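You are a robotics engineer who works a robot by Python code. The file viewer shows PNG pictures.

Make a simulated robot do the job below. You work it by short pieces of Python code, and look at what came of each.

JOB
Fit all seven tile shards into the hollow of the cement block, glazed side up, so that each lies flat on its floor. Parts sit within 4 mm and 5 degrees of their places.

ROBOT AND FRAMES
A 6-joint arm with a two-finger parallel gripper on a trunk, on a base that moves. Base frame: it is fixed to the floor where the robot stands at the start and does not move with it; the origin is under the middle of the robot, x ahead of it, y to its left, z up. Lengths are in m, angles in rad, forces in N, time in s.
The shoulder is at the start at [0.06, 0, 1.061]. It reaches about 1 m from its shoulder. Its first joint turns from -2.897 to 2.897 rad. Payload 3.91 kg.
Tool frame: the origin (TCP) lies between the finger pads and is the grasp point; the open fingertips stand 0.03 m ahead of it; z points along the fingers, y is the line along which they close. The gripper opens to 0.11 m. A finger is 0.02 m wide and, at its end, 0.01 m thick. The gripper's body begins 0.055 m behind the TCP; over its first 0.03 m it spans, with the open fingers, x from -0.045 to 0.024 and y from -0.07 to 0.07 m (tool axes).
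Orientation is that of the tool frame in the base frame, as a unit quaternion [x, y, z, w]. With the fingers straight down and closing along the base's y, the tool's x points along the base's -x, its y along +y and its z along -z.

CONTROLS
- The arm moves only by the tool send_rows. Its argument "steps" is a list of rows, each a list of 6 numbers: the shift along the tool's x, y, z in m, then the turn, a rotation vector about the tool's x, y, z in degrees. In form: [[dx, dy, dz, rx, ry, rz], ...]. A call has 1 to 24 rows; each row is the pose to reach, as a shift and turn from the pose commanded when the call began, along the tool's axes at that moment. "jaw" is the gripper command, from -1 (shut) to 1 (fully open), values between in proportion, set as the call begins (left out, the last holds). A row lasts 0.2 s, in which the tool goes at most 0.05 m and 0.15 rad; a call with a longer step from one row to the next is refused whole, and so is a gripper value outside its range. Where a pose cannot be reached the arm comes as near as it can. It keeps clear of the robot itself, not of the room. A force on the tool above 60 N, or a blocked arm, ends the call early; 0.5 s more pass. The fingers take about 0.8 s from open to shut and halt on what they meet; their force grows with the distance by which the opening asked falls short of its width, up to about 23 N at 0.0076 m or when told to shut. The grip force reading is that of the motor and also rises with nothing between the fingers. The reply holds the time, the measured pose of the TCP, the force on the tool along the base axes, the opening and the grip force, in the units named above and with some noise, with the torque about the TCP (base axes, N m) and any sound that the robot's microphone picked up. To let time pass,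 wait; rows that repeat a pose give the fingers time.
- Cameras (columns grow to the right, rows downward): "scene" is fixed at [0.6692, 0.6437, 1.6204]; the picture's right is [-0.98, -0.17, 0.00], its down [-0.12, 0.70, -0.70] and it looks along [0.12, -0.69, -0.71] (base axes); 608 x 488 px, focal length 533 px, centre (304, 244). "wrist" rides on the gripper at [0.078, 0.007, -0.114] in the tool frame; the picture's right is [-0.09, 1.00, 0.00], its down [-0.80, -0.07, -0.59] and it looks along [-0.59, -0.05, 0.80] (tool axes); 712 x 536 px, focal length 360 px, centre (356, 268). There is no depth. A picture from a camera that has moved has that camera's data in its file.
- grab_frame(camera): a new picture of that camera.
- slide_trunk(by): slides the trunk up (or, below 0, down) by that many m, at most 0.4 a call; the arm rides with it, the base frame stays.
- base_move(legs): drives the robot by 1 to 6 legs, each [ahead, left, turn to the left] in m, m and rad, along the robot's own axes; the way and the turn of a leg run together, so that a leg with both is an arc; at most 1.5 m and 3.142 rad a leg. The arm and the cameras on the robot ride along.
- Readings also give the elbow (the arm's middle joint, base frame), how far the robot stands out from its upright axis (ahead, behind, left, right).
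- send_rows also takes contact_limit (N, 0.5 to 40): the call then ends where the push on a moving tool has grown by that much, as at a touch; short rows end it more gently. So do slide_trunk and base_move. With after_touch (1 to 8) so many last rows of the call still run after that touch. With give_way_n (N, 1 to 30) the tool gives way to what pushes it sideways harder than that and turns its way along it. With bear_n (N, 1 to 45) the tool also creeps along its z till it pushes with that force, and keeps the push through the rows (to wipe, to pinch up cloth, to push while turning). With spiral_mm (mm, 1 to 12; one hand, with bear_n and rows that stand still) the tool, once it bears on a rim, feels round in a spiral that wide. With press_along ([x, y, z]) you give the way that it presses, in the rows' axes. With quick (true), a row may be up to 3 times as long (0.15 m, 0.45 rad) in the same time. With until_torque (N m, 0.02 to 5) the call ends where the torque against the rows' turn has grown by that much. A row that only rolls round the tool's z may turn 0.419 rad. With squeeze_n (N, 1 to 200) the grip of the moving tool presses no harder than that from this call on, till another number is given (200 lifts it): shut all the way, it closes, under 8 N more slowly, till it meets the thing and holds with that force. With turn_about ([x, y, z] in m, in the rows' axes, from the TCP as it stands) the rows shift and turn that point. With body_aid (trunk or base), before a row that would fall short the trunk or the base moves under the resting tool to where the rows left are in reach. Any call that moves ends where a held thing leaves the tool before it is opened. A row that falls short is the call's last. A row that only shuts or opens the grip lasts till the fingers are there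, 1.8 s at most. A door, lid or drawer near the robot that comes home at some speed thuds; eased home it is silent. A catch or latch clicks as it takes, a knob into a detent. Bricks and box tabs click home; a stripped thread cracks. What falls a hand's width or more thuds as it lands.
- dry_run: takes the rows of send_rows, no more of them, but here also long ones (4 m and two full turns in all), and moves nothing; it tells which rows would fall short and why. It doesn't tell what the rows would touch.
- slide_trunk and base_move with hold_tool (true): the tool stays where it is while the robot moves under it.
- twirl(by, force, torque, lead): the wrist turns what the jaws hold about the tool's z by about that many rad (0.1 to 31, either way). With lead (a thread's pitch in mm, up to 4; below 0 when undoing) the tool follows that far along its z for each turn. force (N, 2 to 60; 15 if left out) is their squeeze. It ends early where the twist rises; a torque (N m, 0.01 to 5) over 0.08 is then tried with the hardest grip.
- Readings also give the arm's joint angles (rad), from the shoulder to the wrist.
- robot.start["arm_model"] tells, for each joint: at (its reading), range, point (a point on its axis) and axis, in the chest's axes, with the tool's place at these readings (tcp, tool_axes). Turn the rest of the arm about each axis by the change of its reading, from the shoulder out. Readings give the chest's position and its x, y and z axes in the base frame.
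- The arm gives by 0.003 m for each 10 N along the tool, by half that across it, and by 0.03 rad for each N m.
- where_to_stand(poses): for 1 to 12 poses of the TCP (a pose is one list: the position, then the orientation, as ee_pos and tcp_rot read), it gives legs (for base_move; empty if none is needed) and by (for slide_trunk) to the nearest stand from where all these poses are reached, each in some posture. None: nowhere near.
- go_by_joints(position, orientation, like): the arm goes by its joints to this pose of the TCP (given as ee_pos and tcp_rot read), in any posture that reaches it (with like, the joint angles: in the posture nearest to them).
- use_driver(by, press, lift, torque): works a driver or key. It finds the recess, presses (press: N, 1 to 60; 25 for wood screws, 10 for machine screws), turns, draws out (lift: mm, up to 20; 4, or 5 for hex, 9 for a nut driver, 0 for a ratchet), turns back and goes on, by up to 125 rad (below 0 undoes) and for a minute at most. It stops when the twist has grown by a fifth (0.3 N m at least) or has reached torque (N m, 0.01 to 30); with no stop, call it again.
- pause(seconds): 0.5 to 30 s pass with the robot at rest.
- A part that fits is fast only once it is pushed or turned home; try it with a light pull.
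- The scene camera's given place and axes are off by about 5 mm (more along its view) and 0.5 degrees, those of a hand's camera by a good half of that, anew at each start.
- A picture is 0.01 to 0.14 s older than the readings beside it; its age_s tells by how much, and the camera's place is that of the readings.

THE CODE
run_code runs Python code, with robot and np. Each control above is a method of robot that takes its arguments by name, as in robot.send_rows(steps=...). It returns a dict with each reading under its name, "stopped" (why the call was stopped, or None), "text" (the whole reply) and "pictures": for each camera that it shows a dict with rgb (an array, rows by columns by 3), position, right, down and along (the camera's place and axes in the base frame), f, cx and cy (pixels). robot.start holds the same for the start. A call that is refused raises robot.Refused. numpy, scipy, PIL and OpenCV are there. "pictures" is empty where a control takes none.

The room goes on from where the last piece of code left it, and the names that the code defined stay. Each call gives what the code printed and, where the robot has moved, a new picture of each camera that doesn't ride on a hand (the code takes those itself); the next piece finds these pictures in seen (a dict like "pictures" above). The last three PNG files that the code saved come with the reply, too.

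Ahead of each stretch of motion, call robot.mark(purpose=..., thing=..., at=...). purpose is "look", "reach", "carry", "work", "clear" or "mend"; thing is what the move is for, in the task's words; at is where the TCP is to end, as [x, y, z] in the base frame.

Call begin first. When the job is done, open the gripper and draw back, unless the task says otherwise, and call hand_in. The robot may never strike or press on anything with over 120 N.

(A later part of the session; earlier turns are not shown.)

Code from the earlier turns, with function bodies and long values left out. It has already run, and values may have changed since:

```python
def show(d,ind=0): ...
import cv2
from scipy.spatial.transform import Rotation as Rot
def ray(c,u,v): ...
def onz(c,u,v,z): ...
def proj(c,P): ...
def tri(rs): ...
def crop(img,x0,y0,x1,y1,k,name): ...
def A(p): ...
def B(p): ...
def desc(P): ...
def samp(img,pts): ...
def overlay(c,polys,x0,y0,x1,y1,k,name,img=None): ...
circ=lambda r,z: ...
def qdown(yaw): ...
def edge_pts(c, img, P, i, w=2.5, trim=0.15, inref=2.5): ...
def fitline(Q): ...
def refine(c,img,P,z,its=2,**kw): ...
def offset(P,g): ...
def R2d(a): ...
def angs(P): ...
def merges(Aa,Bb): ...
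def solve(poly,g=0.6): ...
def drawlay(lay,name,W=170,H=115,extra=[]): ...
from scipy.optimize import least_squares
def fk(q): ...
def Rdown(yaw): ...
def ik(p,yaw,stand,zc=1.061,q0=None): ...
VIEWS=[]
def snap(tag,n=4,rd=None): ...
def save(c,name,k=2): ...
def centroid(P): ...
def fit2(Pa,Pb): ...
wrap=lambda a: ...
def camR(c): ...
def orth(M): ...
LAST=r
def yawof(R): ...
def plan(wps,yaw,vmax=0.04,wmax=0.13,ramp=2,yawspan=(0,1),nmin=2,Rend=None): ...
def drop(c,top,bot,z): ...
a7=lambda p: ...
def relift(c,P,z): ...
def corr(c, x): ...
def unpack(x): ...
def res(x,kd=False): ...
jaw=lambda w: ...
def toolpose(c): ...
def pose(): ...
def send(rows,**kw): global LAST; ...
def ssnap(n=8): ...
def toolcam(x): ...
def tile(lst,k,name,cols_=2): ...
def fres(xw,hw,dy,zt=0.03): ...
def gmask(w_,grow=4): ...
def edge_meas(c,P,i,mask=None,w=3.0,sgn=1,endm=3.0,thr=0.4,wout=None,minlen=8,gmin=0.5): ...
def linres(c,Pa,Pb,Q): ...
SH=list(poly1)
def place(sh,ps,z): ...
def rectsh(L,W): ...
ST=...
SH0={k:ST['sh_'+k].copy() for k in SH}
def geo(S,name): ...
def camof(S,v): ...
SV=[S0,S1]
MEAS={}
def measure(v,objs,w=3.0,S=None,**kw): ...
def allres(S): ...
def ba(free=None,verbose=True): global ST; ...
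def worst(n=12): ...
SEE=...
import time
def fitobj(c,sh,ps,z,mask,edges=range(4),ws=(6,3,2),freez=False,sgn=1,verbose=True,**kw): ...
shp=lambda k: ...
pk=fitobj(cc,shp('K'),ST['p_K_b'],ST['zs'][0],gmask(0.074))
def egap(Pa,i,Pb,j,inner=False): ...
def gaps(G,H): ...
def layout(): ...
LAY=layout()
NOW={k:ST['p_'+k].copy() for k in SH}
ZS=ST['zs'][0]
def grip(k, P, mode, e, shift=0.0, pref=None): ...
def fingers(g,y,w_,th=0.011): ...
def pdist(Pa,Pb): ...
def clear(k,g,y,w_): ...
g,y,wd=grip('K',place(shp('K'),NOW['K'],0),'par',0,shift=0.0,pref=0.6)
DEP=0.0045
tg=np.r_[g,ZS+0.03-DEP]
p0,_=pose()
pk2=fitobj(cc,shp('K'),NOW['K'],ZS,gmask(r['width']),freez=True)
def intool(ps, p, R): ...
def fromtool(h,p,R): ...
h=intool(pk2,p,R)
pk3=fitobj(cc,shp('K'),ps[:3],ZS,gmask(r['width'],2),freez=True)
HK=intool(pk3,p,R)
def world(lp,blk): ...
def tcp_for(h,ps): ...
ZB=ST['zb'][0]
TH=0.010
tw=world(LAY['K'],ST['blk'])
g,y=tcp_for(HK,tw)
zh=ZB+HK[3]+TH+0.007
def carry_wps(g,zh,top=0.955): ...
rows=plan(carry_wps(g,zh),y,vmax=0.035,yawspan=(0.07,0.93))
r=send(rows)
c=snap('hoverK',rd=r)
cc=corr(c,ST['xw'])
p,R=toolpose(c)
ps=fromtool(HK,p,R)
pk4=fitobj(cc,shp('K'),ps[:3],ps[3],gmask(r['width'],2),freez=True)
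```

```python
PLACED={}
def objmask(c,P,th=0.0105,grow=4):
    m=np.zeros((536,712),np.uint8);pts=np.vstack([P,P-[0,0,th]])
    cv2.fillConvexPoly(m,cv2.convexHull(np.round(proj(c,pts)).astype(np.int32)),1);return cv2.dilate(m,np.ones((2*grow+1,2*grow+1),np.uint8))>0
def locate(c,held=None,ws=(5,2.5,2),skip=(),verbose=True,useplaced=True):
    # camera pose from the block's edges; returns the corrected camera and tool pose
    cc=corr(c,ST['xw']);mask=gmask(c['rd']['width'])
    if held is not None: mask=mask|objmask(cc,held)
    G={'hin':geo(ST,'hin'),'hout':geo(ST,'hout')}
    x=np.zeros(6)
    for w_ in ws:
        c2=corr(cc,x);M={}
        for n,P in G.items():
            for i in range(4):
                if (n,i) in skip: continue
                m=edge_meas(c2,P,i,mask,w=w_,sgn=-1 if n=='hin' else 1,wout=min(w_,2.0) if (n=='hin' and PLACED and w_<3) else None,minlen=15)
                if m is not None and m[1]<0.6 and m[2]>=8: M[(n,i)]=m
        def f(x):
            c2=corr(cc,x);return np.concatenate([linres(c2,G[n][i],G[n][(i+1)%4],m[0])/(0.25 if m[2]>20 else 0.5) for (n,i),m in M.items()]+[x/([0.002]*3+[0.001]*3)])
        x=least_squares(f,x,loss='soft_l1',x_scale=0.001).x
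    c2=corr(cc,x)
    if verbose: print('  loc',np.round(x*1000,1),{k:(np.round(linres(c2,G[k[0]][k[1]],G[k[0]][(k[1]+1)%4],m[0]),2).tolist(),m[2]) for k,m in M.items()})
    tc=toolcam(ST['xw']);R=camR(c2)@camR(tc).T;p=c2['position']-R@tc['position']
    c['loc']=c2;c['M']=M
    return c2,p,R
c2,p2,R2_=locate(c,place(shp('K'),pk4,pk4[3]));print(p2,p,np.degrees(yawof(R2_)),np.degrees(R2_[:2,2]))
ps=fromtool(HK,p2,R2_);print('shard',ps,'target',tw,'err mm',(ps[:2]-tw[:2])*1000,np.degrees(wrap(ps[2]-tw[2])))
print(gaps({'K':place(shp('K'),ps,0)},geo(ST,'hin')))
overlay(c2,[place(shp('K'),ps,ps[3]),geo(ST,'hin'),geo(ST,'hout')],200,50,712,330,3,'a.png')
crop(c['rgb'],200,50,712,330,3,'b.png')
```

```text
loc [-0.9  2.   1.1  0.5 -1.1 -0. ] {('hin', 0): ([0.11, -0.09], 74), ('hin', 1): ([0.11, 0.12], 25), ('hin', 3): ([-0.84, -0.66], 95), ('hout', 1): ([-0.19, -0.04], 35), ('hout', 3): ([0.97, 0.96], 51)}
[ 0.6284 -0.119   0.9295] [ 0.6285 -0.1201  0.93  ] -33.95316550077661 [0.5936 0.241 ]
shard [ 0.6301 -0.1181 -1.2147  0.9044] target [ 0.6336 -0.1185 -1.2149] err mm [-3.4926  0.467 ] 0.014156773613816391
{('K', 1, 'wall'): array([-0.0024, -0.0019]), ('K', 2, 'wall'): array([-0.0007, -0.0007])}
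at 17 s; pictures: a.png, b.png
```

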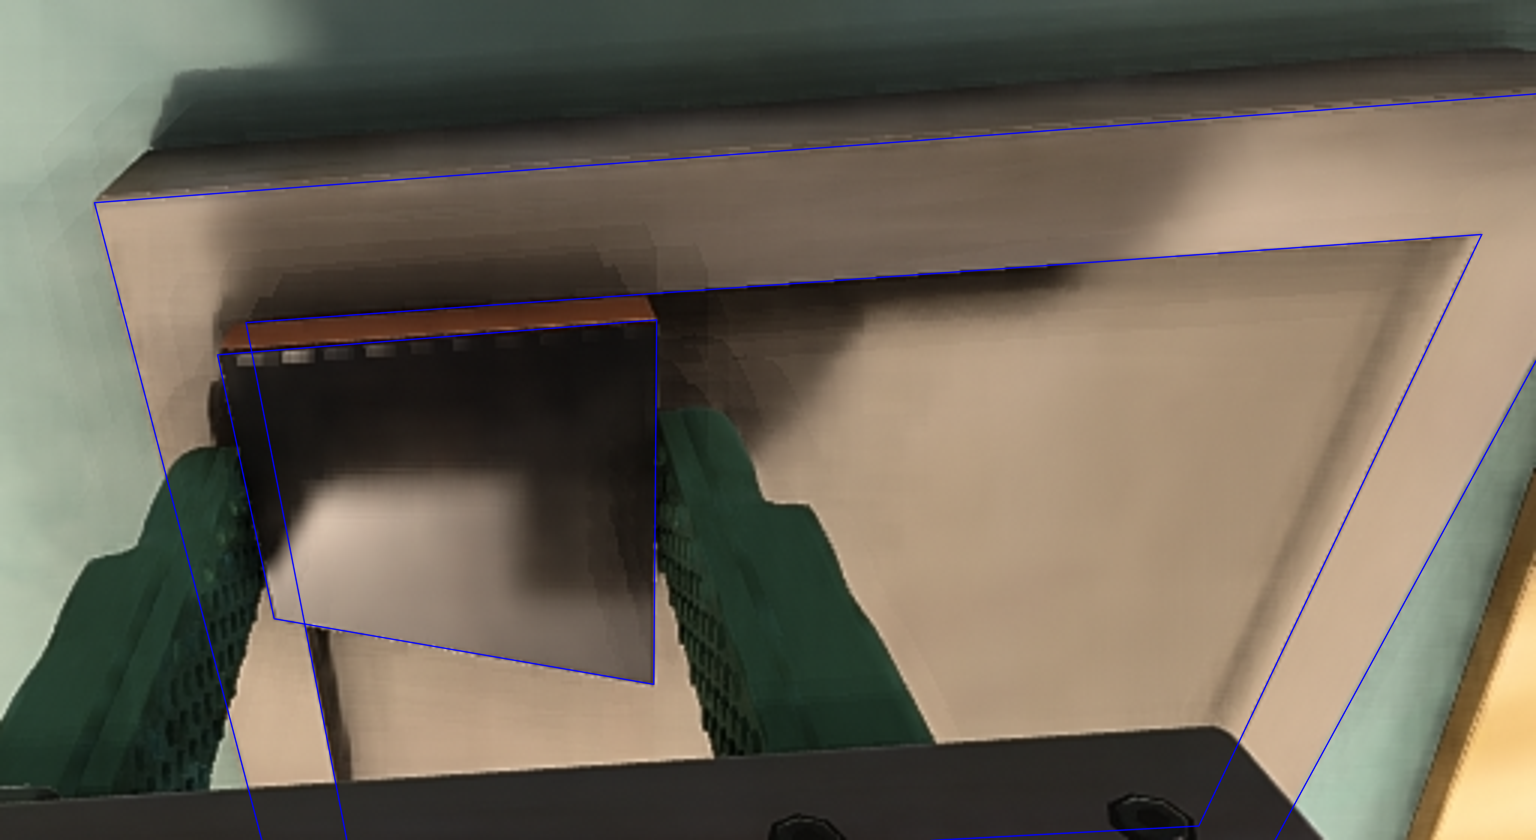

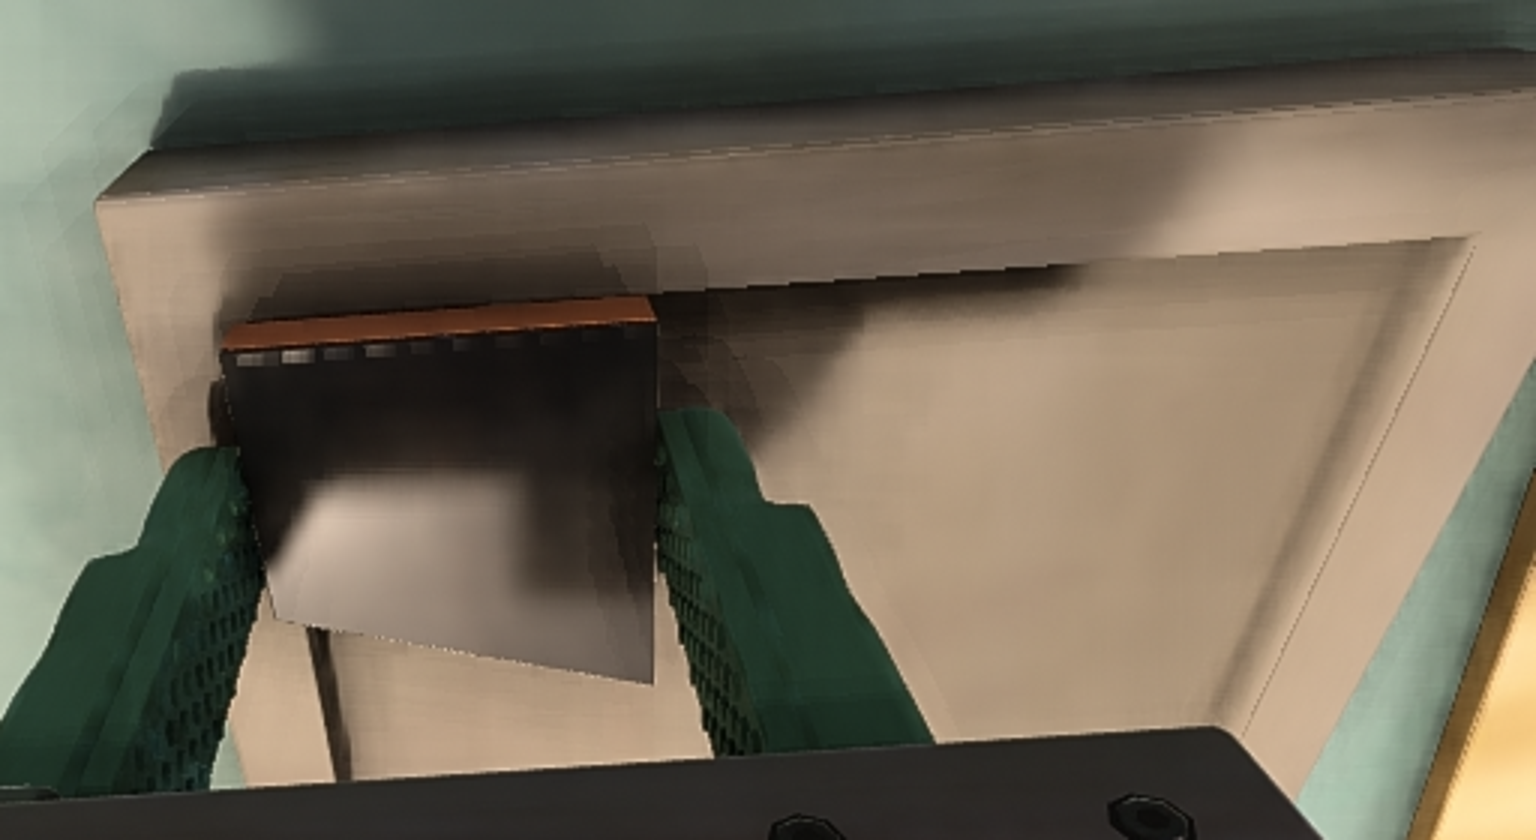

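```python
def fine(p,R,g,y,zs,fr,level=1.0):
    # rows from the measured pose (p,R) to (g,y): heights zs, share fr of the sideways way
    rows=[];Rt=Rdown(y);rv=Rot.from_matrix(R.T@Rt).as_rotvec()*[level,level,1]
    for z,f in zip(zs,fr):
        q=np.r_[p[:2]+(g-p[:2])*f,z];rows.append(np.r_[R.T@(q-p),np.degrees(rv*f)].tolist())
    return rows
def report(k,h,tw,tag,skip=(),box=(200,50,712,330),kk=3,refit=True):
    c=snap(tag,rd=LAST);cc=corr(c,ST['xw']);p,R=toolpose(c);ps=fromtool(h,p,R)
    if refit:
        pf=fitobj(cc,shp(k),ps[:3],ps[3],gmask(LAST['width'],2),freez=True,ws=(3,2));print('  inhand',intool(pf,p,R),'was',h)
    c2,p2,R2_=locate(c,place(shp(k),ps,ps[3]),skip=skip)
    ps=fromtool(h,p2,R2_);e=R2d(-ST['blk'][2])@(ps[:2]-tw[:2])*1000
    print('  tool',p2,'tilt',np.degrees(R2_[:2,2]),'err(block axes) mm',e,'deg',round(np.degrees(wrap(ps[2]-tw[2])),2),'tip over rim',round((p2[2]-0.03-ZB)*1000,1))
    G={m:place(shp(m),q,0) for m,q in PLACED.items()};G[k]=place(shp(k),ps,0)
    print('  gaps',{a:np.round(b*1000,1).tolist() for a,b in gaps(G,geo(ST,'hin')).items() if k in a})
    overlay(c2,[place(shp(k),ps,ps[3]),geo(ST,'hin'),geo(ST,'hout')]+[place(shp(m),q,q[3]) for m,q in PLACED.items()],*box,kk,'a.png')
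    return c2,p2,R2_
lk=LAY['K']+[0.0012,-0.0010,0];tw2=world(lk,ST['blk']);g,y=tcp_for(HK,tw2)
rows=fine(p2,R2_,g,y,[0.9275,0.9250,0.9220,0.9190],[0.6,1,1,1],level=0.5);print(np.round(rows,4))
r=send(rows,contact_limit=4)
c2,p2,R2_=report('K',HK,tw,'inK')
```

```text
[[-0.0026  0.0018  0.002   0.1595  0.1073  0.0075]
 [-0.0043  0.0029  0.0045  0.2658  0.1788  0.0125]
 [-0.0043  0.0029  0.0075  0.2658  0.1788  0.0125]
 [-0.0043  0.0029  0.0105  0.2658  0.1788  0.0125]]
n 4 t 18.5 p [ 0.635  -0.1191  0.9198] yaw -33.91 tilt [-0.01 -0.4 ] F [-0.6, 0.5, 3.3] T [-0.03, 0.16, -0.02] w 0.0563 gf 13.3 stop None
  fit [ 0.6364 -0.1183 -1.2127  0.8949] {0: ([0.22, -0.11], 27), 1: ([-0.24, 0.14], 119), 2: ([0.03, 0.03], 22), 3: ([-0.2, 0.09], 110)}
  inhand [ 0.0006  0.0015 -0.6208  0.0249] was [ 0.0007  0.0015 -0.6221  0.0251]
  loc [-2.3  1.7  0.5 -0.4 -1.5  0.5] {('hin', 0): ([0.04, -0.03], 75), ('hin', 1): ([0.1, 0.1], 25), ('hin', 3): ([-0.86, -0.58], 84), ('hout', 1): ([-0.12, -0.08], 44), ('hout', 3): ([0.9, 1.05], 37)}
  tool [ 0.6344 -0.1188  0.9187] tilt [ 0.1575 -0.4017] err(block axes) mm [ 1.7194 -1.7006] deg 0.09 tip over rim 1.3
  gaps {('K', 1, 'wall'): [2.4, 3.0], ('K', 2, 'wall'): [2.6, 2.7]}
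at 19 s; pictures: scene, a.png
```

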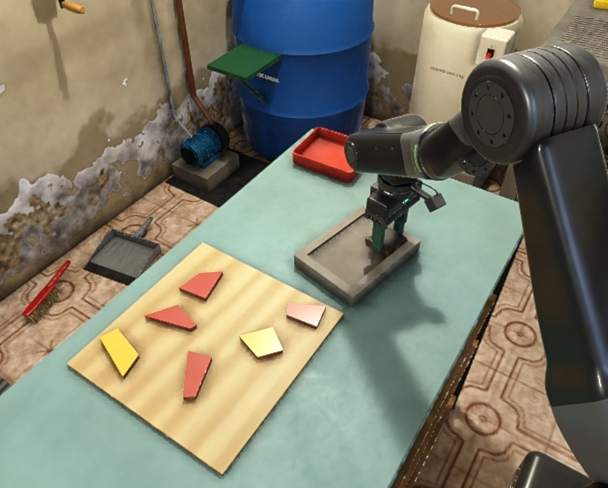

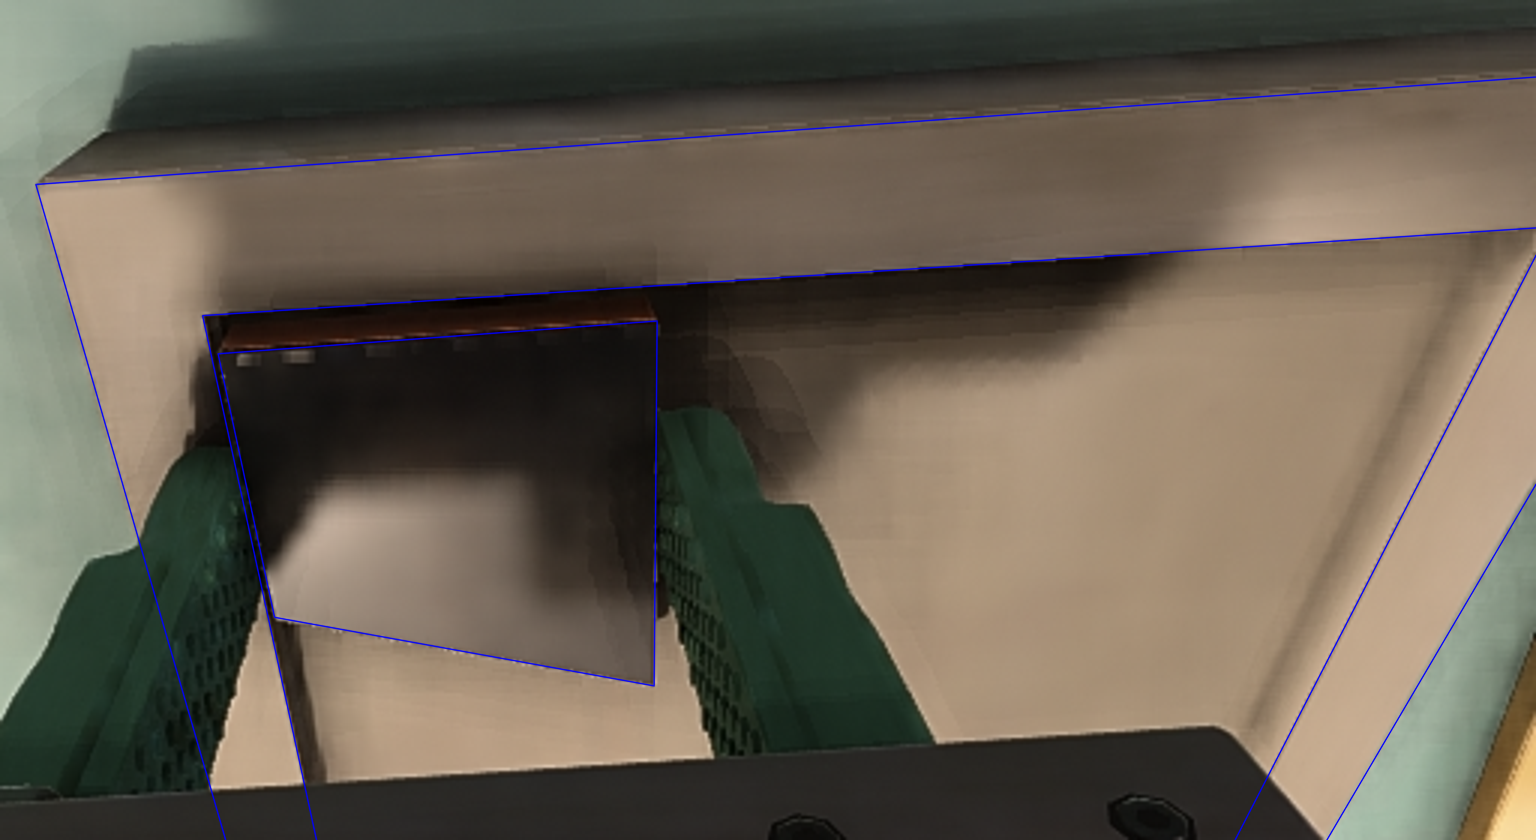

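```python
r=robot.pause(seconds=0.5);print(r['text']);LAST=r
c2,p2,R2_=report('K',HK,tw,'inK2')
c=VIEWS[-1];a=np.clip(255*(c['rgb']/255)**0.55,0,255)
crop(a,240,135,440,300,7,'b.png')
```

```text
t: 19.0
ee_pos: [0.6359, -0.1177, 0.9204]
tcp_rot: [0.293, 0.956, -0.005, -0.002]
contact_force: [-1.2, 0.4, 2.2]
mean force: [-0.69, 0.34, 3.38]
ft_torque: [-0.05, 0.1, -0.04]
width: 0.0563
gripper_force: 13.2
joint angles: [0.567, 0.935, 0.0, 1.185, -0.009, 1.016, -0.375]
elbow: [0.5317, 0.1527, 1.3573]
trunk travel left (down, up): [-0.476, 0.064]
robot x, y, heading: [0.298, 0.4395, -0.411]
stands out: [0.622, 0.28, 0.28, 0.438]
chest position: [0.299, 0.4368, 1.0611]
chest axes: [[0.9181, -0.3963, -0.001], [0.3963, 0.9181, 0.0011], [0.0005, -0.0014, 1.0]]
  fit [ 0.6367 -0.1185 -1.2101  0.8944] {0: ([0.0, 0.16], 23), 1: ([-0.44, 0.04], 118), 2: ([0.09, 0.12], 22), 3: ([-0.24, -0.11], 119)}
  inhand [ 0.0009  0.0014 -0.6172  0.0254] was [ 0.0007  0.0015 -0.6221  0.0251]
  loc [-2.2  1.5  0.9 -0.4 -1.4  0.5] {('hin', 0): ([0.01, 0.0], 78), ('hin', 1): ([0.12, 0.09], 25), ('hin', 3): ([-0.91, -0.54], 84), ('hout', 1): ([-0.11, -0.09], 45), ('hout', 3): ([0.8, 1.02], 37)}
  tool [ 0.6345 -0.1189  0.9187] tilt [ 0.0902 -0.359 ] err(block axes) mm [ 1.7081 -1.788 ] deg 0.01 tip over rim 1.3
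  gaps {('K', 1, 'wall'): [2.5, 3.0], ('K', 2, 'wall'): [2.7, 2.7]}
at 19 s; pictures: scene, a.png, b.png
```

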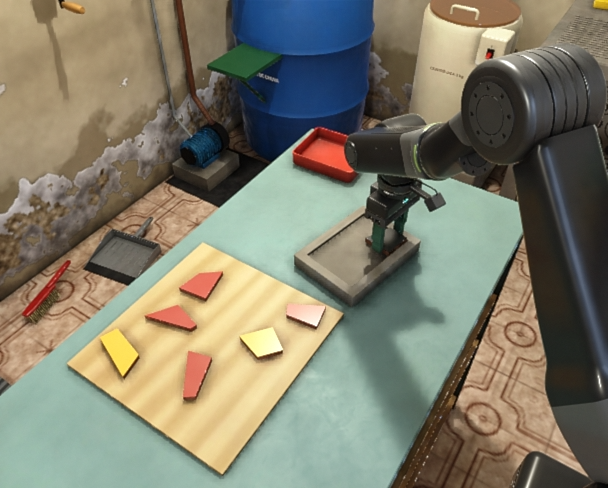

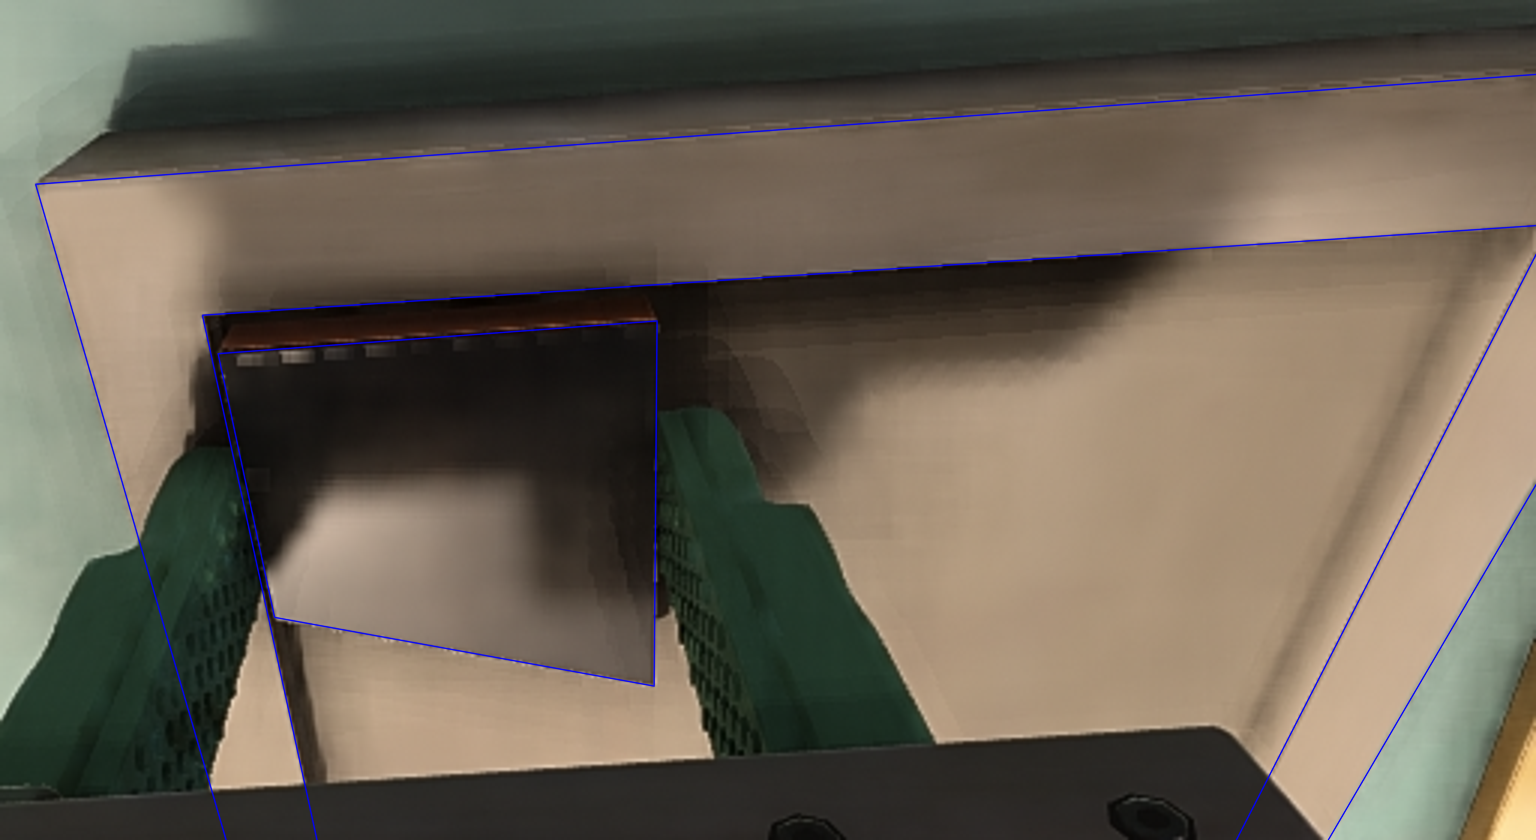

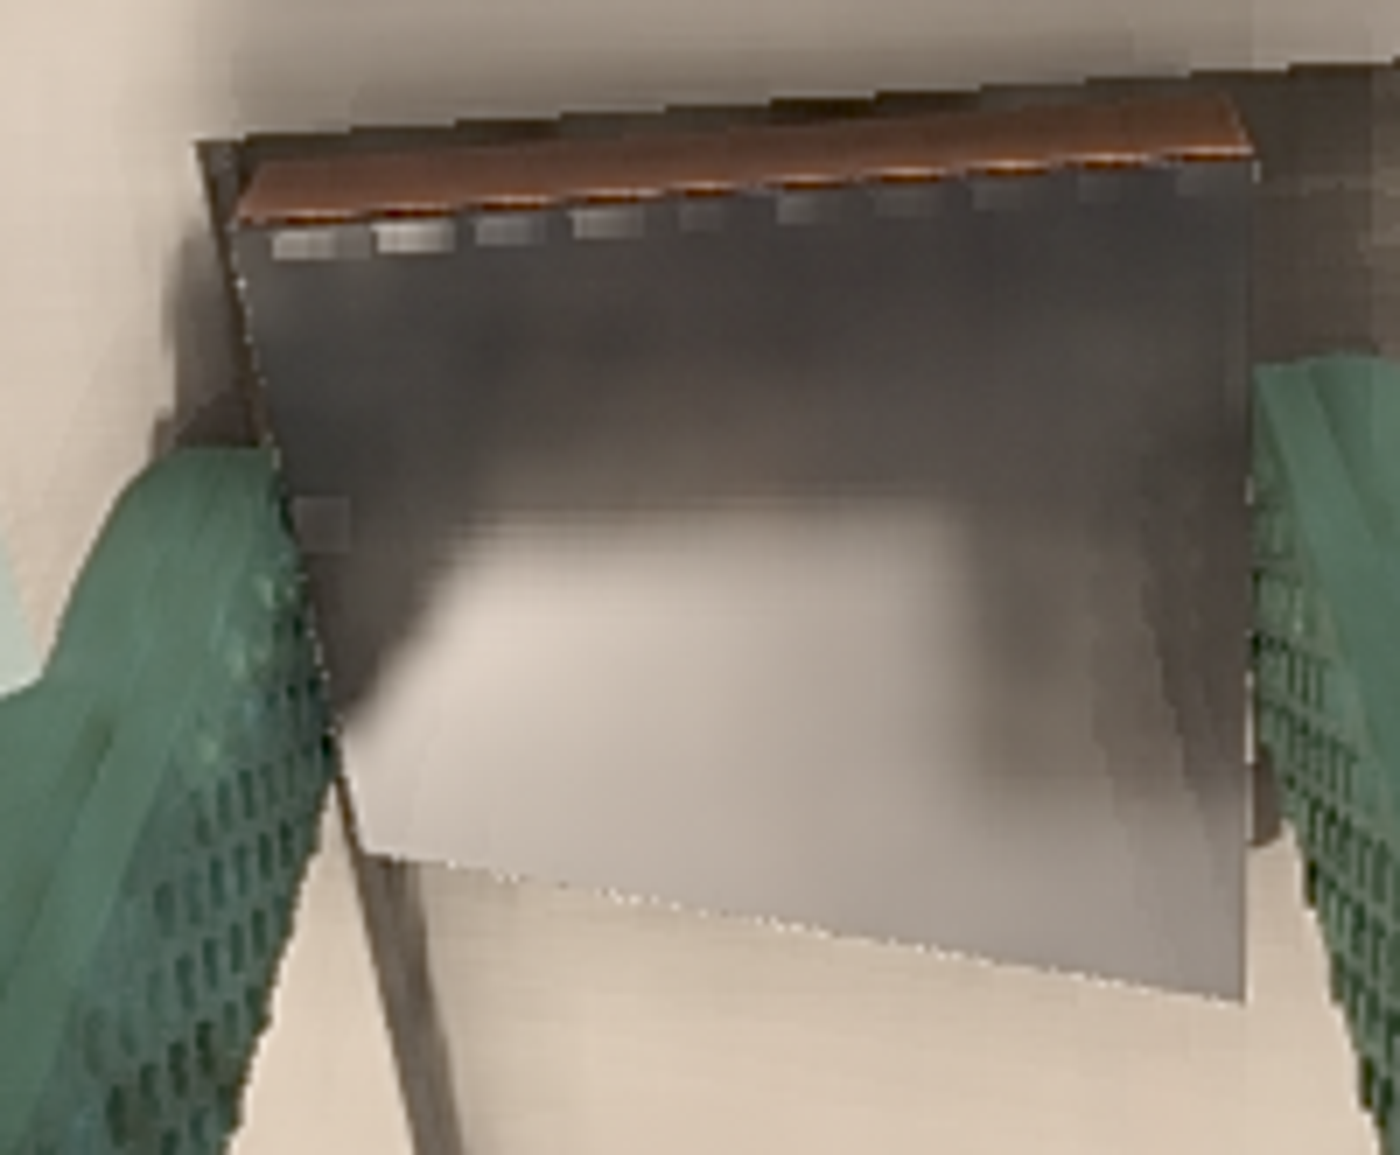

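```python
tw2=world(LAY['K']+[-0.0002,0.0002,0],ST['blk']);g,y=tcp_for(HK,tw2)
rows=fine(p2,R2_,g,y,[p2[2]+0.0014,p2[2]+0.0014],[0.4,1],level=0.0);print(np.round(rows,4))
r=send(rows+[rows[-1]]*2)
c2,p2,R2_=report('K',HK,tw,'inK3')
```

```text
[[ 0.0008 -0.0008 -0.0014 -0.      0.      0.0034]
 [ 0.0019 -0.002  -0.0014 -0.      0.      0.0086]]
n 4 t 19.9 p [ 0.6318 -0.1186  0.9205] yaw -33.96 tilt [ 0.1  -0.23] F [-0.5, -0.5, -0.3] T [0.03, 0.0, -0.01] w 0.0563 gf 13.0 stop None
['mean force: [0.15, 0.18, -0.75]']
  fit [ 0.6333 -0.118  -1.2108  0.8953] {0: ([-0.03, 0.22], 24), 1: ([-0.4, 0.03], 118), 2: ([0.76, -0.05], 22), 3: ([-0.18, -0.14], 118)}
  inhand [ 0.0009  0.0014 -0.6181  0.0252] was [ 0.0007  0.0015 -0.6221  0.0251]
  loc [-2.5  2.4  0.4  0.1 -0.7  1.2] {('hin', 0): ([0.04, -0.04], 75), ('hin', 1): ([0.06, 0.09], 24), ('hin', 3): ([-0.96, -0.64], 86), ('hout', 1): ([-0.08, -0.09], 43), ('hout', 3): ([0.83, 1.0], 38)}
  tool [ 0.6324 -0.1185  0.9193] tilt [ 0.2884 -0.2268] err(block axes) mm [0.8607 0.1664] deg 0.07 tip over rim 1.8
  gaps {('K', 1, 'wall'): [0.5, 1.1], ('K', 2, 'wall'): [1.8, 1.8]}
at 20 s; pictures: scene, a.png
```

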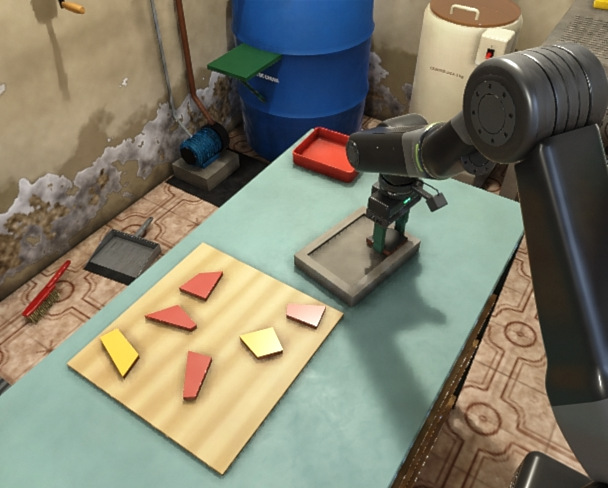

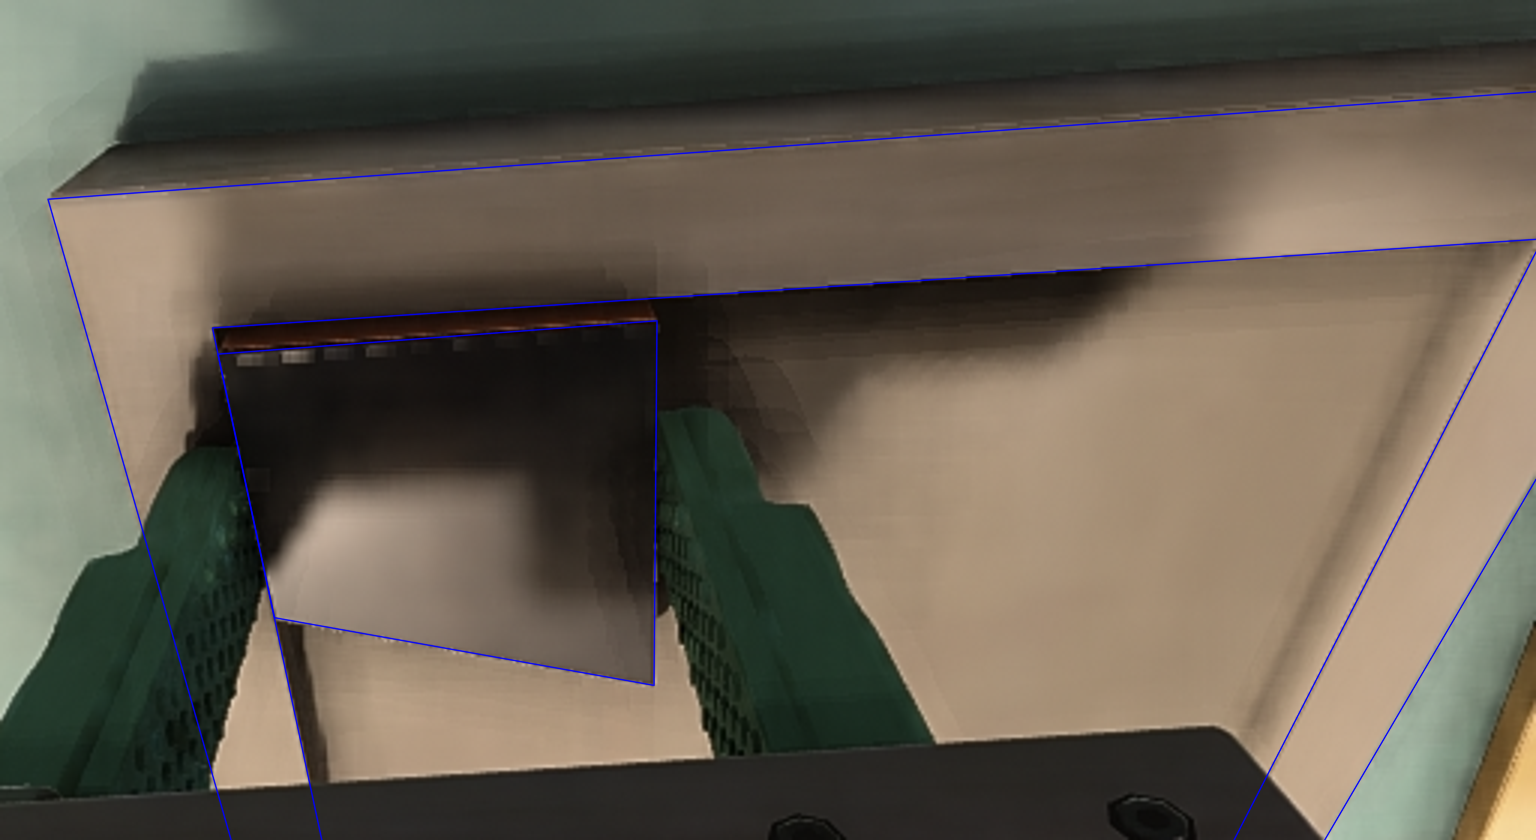

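```python
d=R2d(ST['blk'][2])@[-0.0011,-0.0001]
rows=fine(p2,R2_,p2[:2]+d,yawof(R2_),[p2[2]],[1],level=0.0)
r=send(rows)
c2,p2,R2_=report('K',HK,tw,'inK4',refit=False)
robot.mark(purpose='clear',thing='dark tile shard',at=(p2+[0,0,0.04]).tolist())
r=send([[0]*6],jaw=jaw(0.0563+0.007))
c=snap('relK',rd=r);cc=corr(c,ST['xw']);ps=fromtool(HK,p2,R2_)
c2,p2,R2_=locate(c,place(shp('K'),ps,ZB+0.001))
pf=fitobj(c2,shp('K'),ps[:3],ZB+0.001,gmask(r['width'],2),freez=True,ws=(5,3,2));print('top over rim',pf[3]-ZB)
print({a:np.round(b*1000,1).tolist() for a,b in gaps({'K':place(shp('K'),pf,0)},geo(ST,'hin')).items()})
overlay(c2,[place(shp('K'),pf,pf[3]),geo(ST,'hin')],240,135,440,300,7,'a.png',img=255*(c['rgb']/255)**0.55)
crop(255*(c['rgb']/255)**0.55,240,135,440,300,7,'b.png')
```

```text
n 1 t 20.6 p [ 0.6308 -0.1189  0.9203] yaw -34.03 tilt [ 0.07 -0.25] F [0.3, 1.0, -0.6] T [0.01, 0.01, 0.02] w 0.0563 gf 12.8 stop None
  loc [-4.1  3.   0.1  0.  -0.2  0.5] {('hin', 0): ([0.09, -0.1], 76), ('hin', 1): ([0.09, 0.08], 24), ('hin', 3): ([-0.9, -0.49], 85), ('hout', 1): ([-0.06, -0.11], 36), ('hout', 3): ([0.8, 1.07], 39)}
  tool [ 0.6315 -0.1189  0.9201] tilt [ 0.3466 -0.2835] err(block axes) mm [-0.0249  0.5995] deg 0.04 tip over rim 2.6
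  gaps {('K', 1, 'wall'): [0.1, 0.6], ('K', 2, 'wall'): [0.9, 0.9]}
n 1 t 21.3 p [ 0.6306 -0.121   0.9216] yaw -34.0 tilt [-0.04 -0.14] F [0.5, -0.6, -0.1] T [0.01, 0.01, 0.03] w 0.0635 gf 0.1 stop None
['mean force: [-0.22, 0.09, -0.42]']
  loc [-2.6  4.4  0.8  1.6 -1.2  1.6] {('hin', 0): ([0.04, -0.04], 73), ('hin', 1): ([-0.02, 0.2], 58), ('hin', 3): ([-0.86, -0.64], 84), ('hout', 1): ([-0.15, -0.03], 32), ('hout', 3): ([0.85, 0.95], 39)}
  fit [ 0.6339 -0.1188 -1.2128  0.8895] {0: ([0.04, -0.11], 85), 1: ([0.08, 0.02], 117), 2: ([-0.46, 0.15], 83), 3: ([0.17, -0.01], 115)}
top over rim 0.0020300901181393716
{('K', 1, 'wall'): [1.1, 1.7], ('K', 2, 'wall'): [0.8, 0.9]}
at 21 s; pictures: scene, a.png, b.png
```

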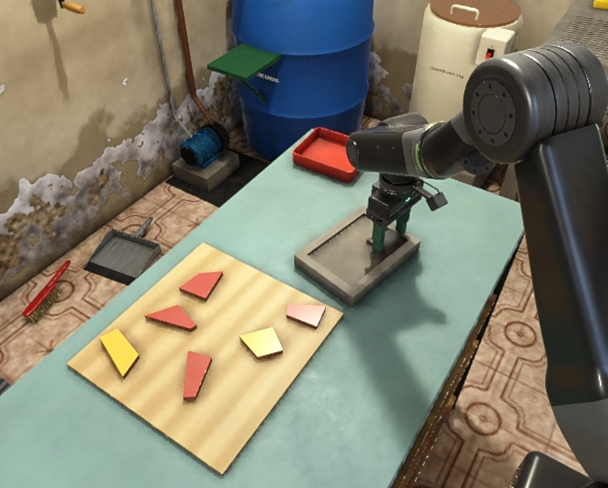

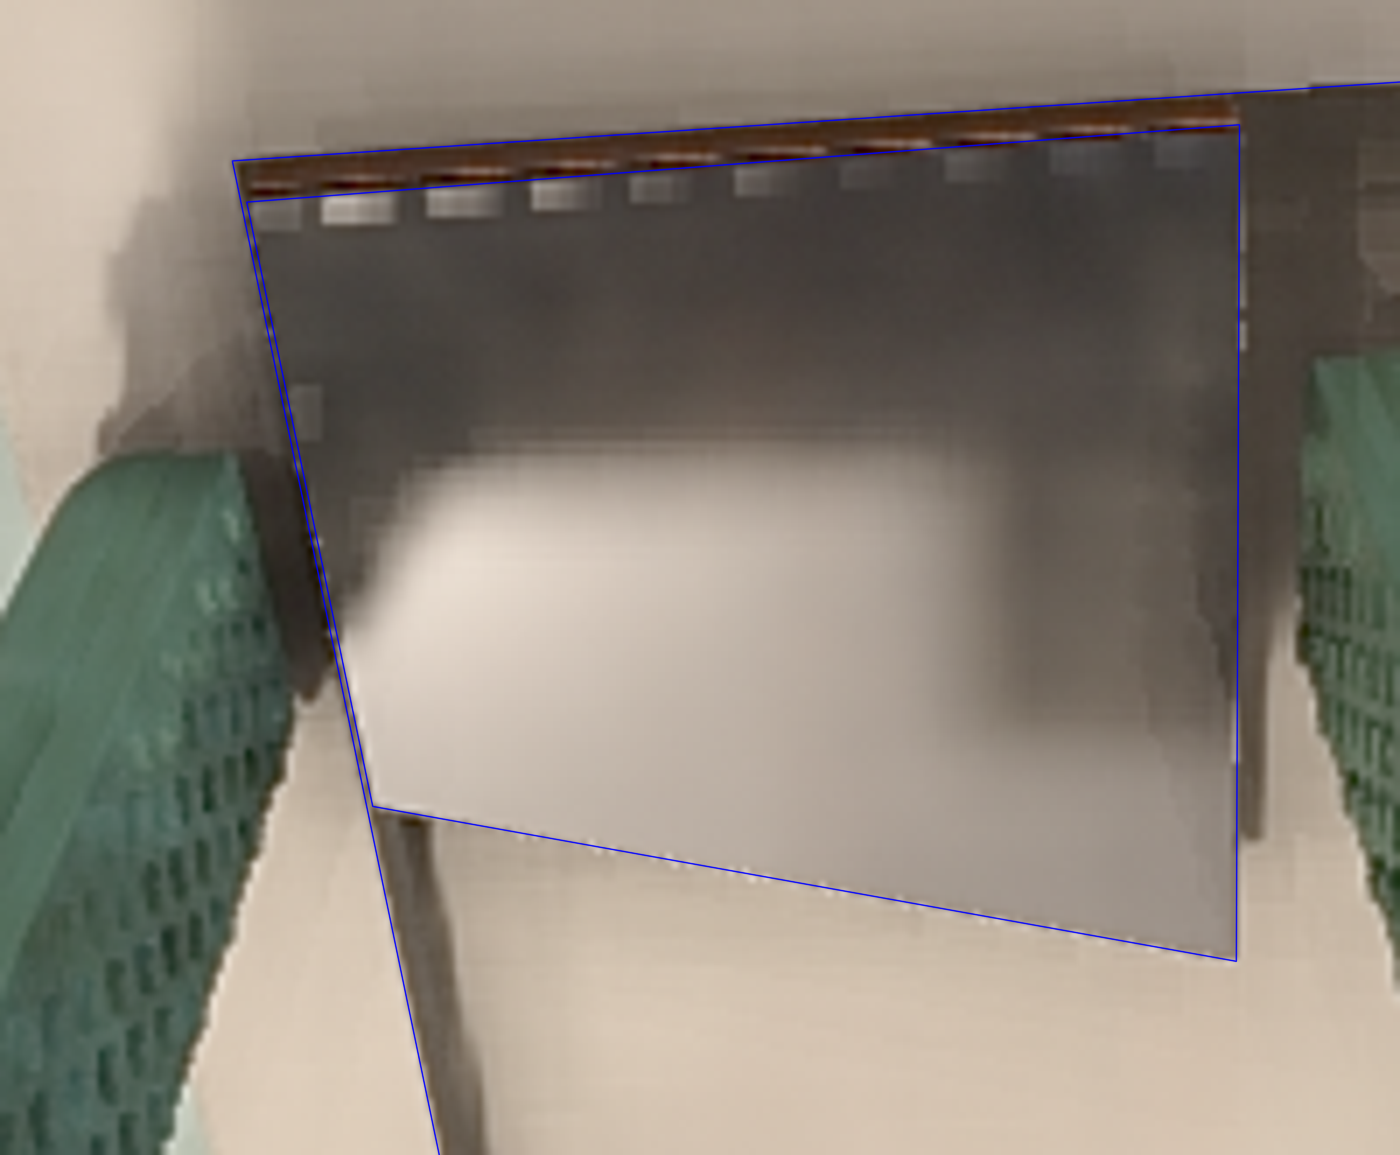

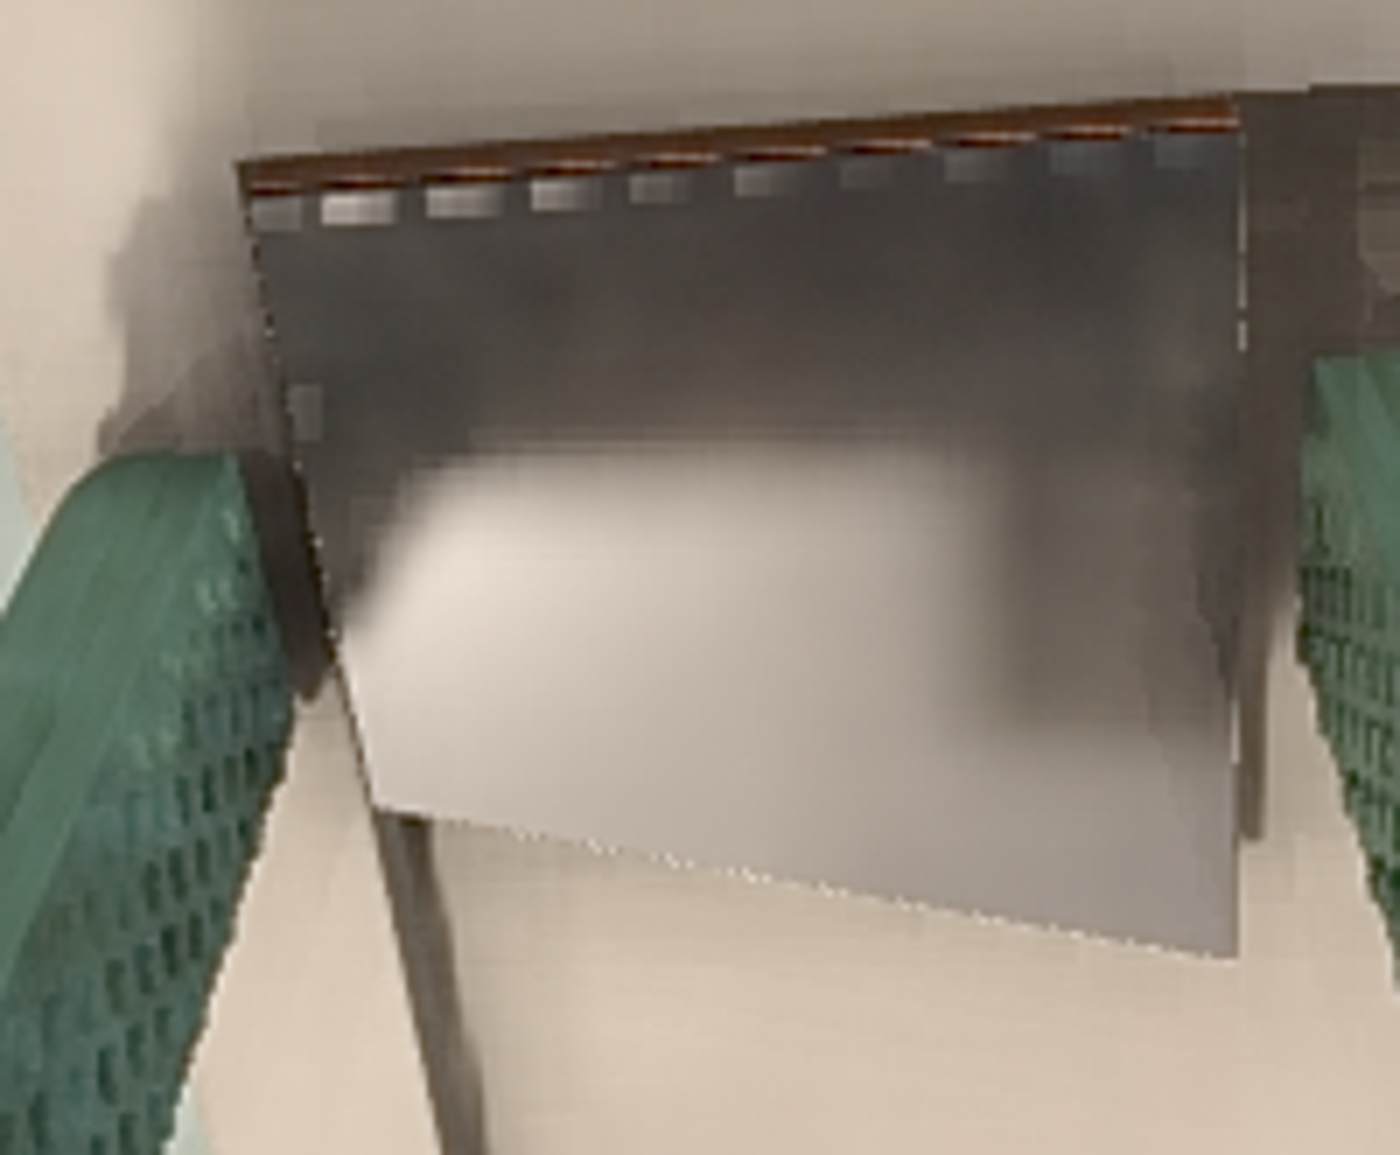

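```python
from scipy.optimize._numdiff import approx_derivative, group_columns
import scipy.sparse as sps
PLACED['K']=pf.copy()
def rv2R(v):
    t=np.linalg.norm(v);K=np.array([[0,-v[2],v[1]],[v[2],0,-v[0]],[-v[1],v[0],0]])
    return np.eye(3)+K+K@K/2 if t<1e-4 else np.eye(3)+np.sin(t)/t*K+(1-np.cos(t))/t**2*K@K
def corr(c,x):
    R=c['_R'] if '_R' in c else orth(camR(c))
    d=dict(c);d['position']=c['position']+R@x[3:6];R=R@rv2R(x[:3]);d['right'],d['down'],d['along']=R.T;d['_R']=R;return d
VPRI=np.array([0.0015]*3+[0.0008]*3)
def ba(verbose=True):
    global ST
    for c in VIEWS+SV: c.setdefault('_R',orth(camR(c)))
    keys=list(MEAS);free=list(ST);sz=np.cumsum([0]+[len(ST[k]) for k in free]);sl={k:slice(sz[j],sz[j+1]) for j,k in enumerate(free)}
    vs=sorted({k[0] for k in keys});os_=sorted({k[1] for k in keys})
    vi=np.array([vs.index(k[0]) for k in keys]);oi=np.array([os_.index(k[1]) for k in keys]);ei=np.array([k[2] for k in keys])
    Q=np.array([MEAS[k][0] for k in keys]);sg=np.array([(0.25 if MEAS[k][2]>20 else 0.4)*(1.3 if k[0]<0 else 1) for k in keys])
    pk=[k for k in free if k.startswith('sh_') or k[0]=='v']
    def mk(x): return {k:x[sl[k]] for k in free}
    def f(x):
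        S=mk(x);cs=[camof(S,v) for v in vs];G=np.array([geo(S,n) for n in os_])
        C=np.array([c['position'] for c in cs])[vi];R=np.array([c['_R'] for c in cs])[vi];F=np.array([[c['f'],c['cx'],c['cy']] for c in cs])[vi]
        def pj(P):
            q=np.einsum('nij,ni->nj',R,P-C);return q[:,:2]/q[:,2:]*F[:,:1]+F[:,1:]
        a=pj(G[oi,ei]);b=pj(G[oi,(ei+1)%4]);t=(b-a)/np.linalg.norm(b-a,axis=1,keepdims=True);n=np.c_[t[:,1],-t[:,0]]
        out=[(np.einsum('nkj,nj->nk',Q-a[:,None],n)/sg[:,None]).ravel(),fres(S['xw'],*S['fing'])/0.4,S['xw'][:3]/0.004,S['xw'][3:]/0.003,S['xs'][:3]/0.007,S['xs'][3:]/[0.005,0.005,0.012],(S['fing']-[0.01,0,0.03])/[0.001,0.0005,0.0007]]
        for k in pk: out.append((S[k]-SH0[k[3:]])/0.004 if k[0]=='s' else S[k]/VPRI)
        return np.concatenate(out)
    x=np.concatenate([ST[k] for k in free]);m=len(f(x));A_=np.zeros((m,len(x)),bool)
    for j,(v,n,i) in enumerate(keys):
        ds=['xs'] if v<0 else ['xw','v%d'%v]
        ds+=[n,'blk','zb'] if n in('hin','hout') else (['bd','zbd'] if n=='bd' else ['sh_'+n.split('_')[0],'p_'+n,'zin' if n.endswith('_in') else 'zs'])
        for d in ds: A_[2*j:2*j+2,sl[d]]=True
    j=2*len(keys)
    for d in('xw','xs','fing'): A_[j:j+31,sl[d]]=True
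    j+=31
    for k in pk: n=len(ST[k]);A_[j:j+n,sl[k]]=np.eye(n,dtype=bool);j+=n
    A_=sps.csr_matrix(A_);gr=group_columns(A_)
    for it in range(8):
        r_=f(x);J=approx_derivative(f,x,method='2-point',abs_step=1e-7,f0=r_,sparsity=(A_,gr)).toarray()
        wt=1/np.sqrt(1+r_**2);wt[2*len(keys)+16:]=1
        H=J.T@(J*wt[:,None])+np.eye(len(x))*1.0;x=x-np.linalg.solve(H,J.T@(wt*r_))
    ST=mk(x);sd=np.sqrt(np.diag(np.linalg.inv(H)))
    if verbose:
        print('chi',round(float((wt*r_**2).sum()),1),'n',m)
        for k in free:
            if k[:2] not in('sh','p_') and (k[0]!='v' or verbose==2): print(' ',k,np.round(ST[k]*1000,1),'+-',np.round(sd[sl[k]]*1000,1))
def measure(v,objs,w=3.0,extra=None,**kw):
    c=camof(ST,v);mask=gmask(VIEWS[v]['rd']['width']) if v>=0 else None
    for name in objs:
        name,edges=(name if isinstance(name,tuple) else (name,range(4)))
        P=geo(ST,name);mk_=mask
        if v in HELD: mk_=mask|HELD[v]
        for i in edges:
            m=edge_meas(c,P,i,mk_,w=w,sgn=-1 if name=='hin' else 1,**kw)
            MEAS.pop((v,name,i),None)
            if m is not None and m[1]<0.6: MEAS[(v,name,i)]=m
HELD={}
for i,c in enumerate(VIEWS): print(i,c['tag'])
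ST['zin']=np.array([ZB+0.002]);ST['p_K_in']=pf[:3].copy();ST['p_K_c']=pk3[:3].copy()
SEE.update({5:['K_b','Y2','P','R1','bd'],6:['K_c','Y2','R1','P','bd'],7:['hin','hout','bd'],8:['hin','hout'],12:['hin','hout','K_in']})
for v in (7,8):
    p,R=toolpose(VIEWS[v]);ps=fromtool(HK,p,R);HELD[v]=objmask(corr(VIEWS[v],ST['xw']),place(shp('K'),ps,ps[3]))
def initview(v):
    c=VIEWS[v];x=np.zeros(6)
    if 'loc' in c:
        cc=corr(c,ST['xw']);x=np.r_[Rot.from_matrix(camR(cc).T@camR(c['loc'])).as_rotvec(),camR(cc).T@(c['loc']['position']-cc['position'])]
    ST['v%d'%v]=x
for v in (5,6,7,8,12): initview(v)
t0=time.time()
for w_ in (4,2.2):
    for v in (5,6,7,8,12): measure(v,SEE[v],w=w_ if v<7 else 2.2)
    ba(verbose=2 if w_<3 else 0)
print(time.time()-t0);worst()
```

```text
0 stand
1 block
2 overK
3 preK
4 preK2
5 atK
6 gripK
7 hoverK
8 inK
9 inK2
10 inK3
11 inK4
12 relK
chi 127.8 n 445
  xw [-3.9  1.9 -1.1  0.9  1.8  4.8] +- [1.3 1.1 1.  0.2 0.5 0.9]
  xs [ 7.4  3.3  0.  -2.  -2.9 -8.7] +- [2.3 2.  1.4 1.9 2.4 2. ]
  fing [ 9.7  0.6 29.9] +- [0.1 0.2 0.7]
  zs [877.5] +- [1.1]
  zb [888.4] +- [1.1]
  zbd [866.] +- [1.1]
  blk [690.2 -92.5 960.5] +- [0.5 0.4 1.4]
  hin [171.1 115.3] +- [0.4 0.3]
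  hout [204.7 150.3] +- [0.4 0.4]
  bd [ 919.   147.1 1163.5  340.8  330.3] +- [0.7 0.5 1.4 0.7 0.7]
  v0 [ 0.3 -0.9 -0.4  0.1  0.  -0.2] +- [1.2 1.  0.9 0.5 0.6 0.6]
  v1 [ 0.3  0.3 -1.1 -0.7  0.3 -0.3] +- [1.2 1.  0.9 0.4 0.4 0.3]
  v2 [ 0.9 -1.1 -0.9 -0.6 -0.  -0.4] +- [1.2 1.  0.8 0.4 0.5 0.3]
  v3 [-0.1  0.3 -0.1 -0.4  0.7  0.2] +- [1.3 0.9 0.8 0.4 0.4 0.3]
  zin [890.9] +- [1.2]
  v5 [ 0.6 -0.6  1.2  0.4  0.  -0.2] +- [1.3 0.9 0.8 0.4 0.4 0.4]
  v6 [ 0.5  0.5 -0.5  0.5 -0.4 -0.7] +- [1.2 1.  0.8 0.4 0.4 0.4]
  v7 [-0.2  0.   0.9  0.3 -0.3 -0.2] +- [1.3 1.2 1.2 0.4 0.4 0.4]
  v8 [-0.9  0.4  0.5 -0.7 -0.5  0.3] +- [1.4 1.3 1.1 0.4 0.4 0.4]
  v12 [-1.5  1.7  0.3  1.5 -0.3  1.2] +- [1.4 1.3 1.1 0.4 0.4 0.4]
4.026218891143799
(0, 'hin', 3, array([1.2 , 1.25]), 0.05, 56)
(7, 'hout', 3, array([1.02, 1.11]), 0.1, 51)
(8, 'hout', 3, array([0.66, 0.85]), 0.12, 38)
(12, 'hout', 3, array([0.69, 0.84]), 0.12, 38)
(8, 'hin', 3, array([-0.79, -0.42]), 0.07, 84)
(12, 'hin', 3, array([-0.75, -0.46]), 0.07, 85)
(7, 'hin', 3, array([-0.53, -0.21]), 0.08, 94)
(1, 'hout', 3, array([ 0.52, -0.05]), 0.19, 106)
(1, 'hin', 3, array([-0.45, -0.39]), 0.07, 98)
(-1, 'K', 3, array([-0.16, -0.43]), 0.19, 25)
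(3, 'K_b', 2, array([0.43, 0.17]), 0.19, 54)
(1, 'hout', 2, array([0.22, 0.41]), 0.19, 90)
median 0.1077303842096563
at 21 s; pictures: none, as the robot has not moved
```

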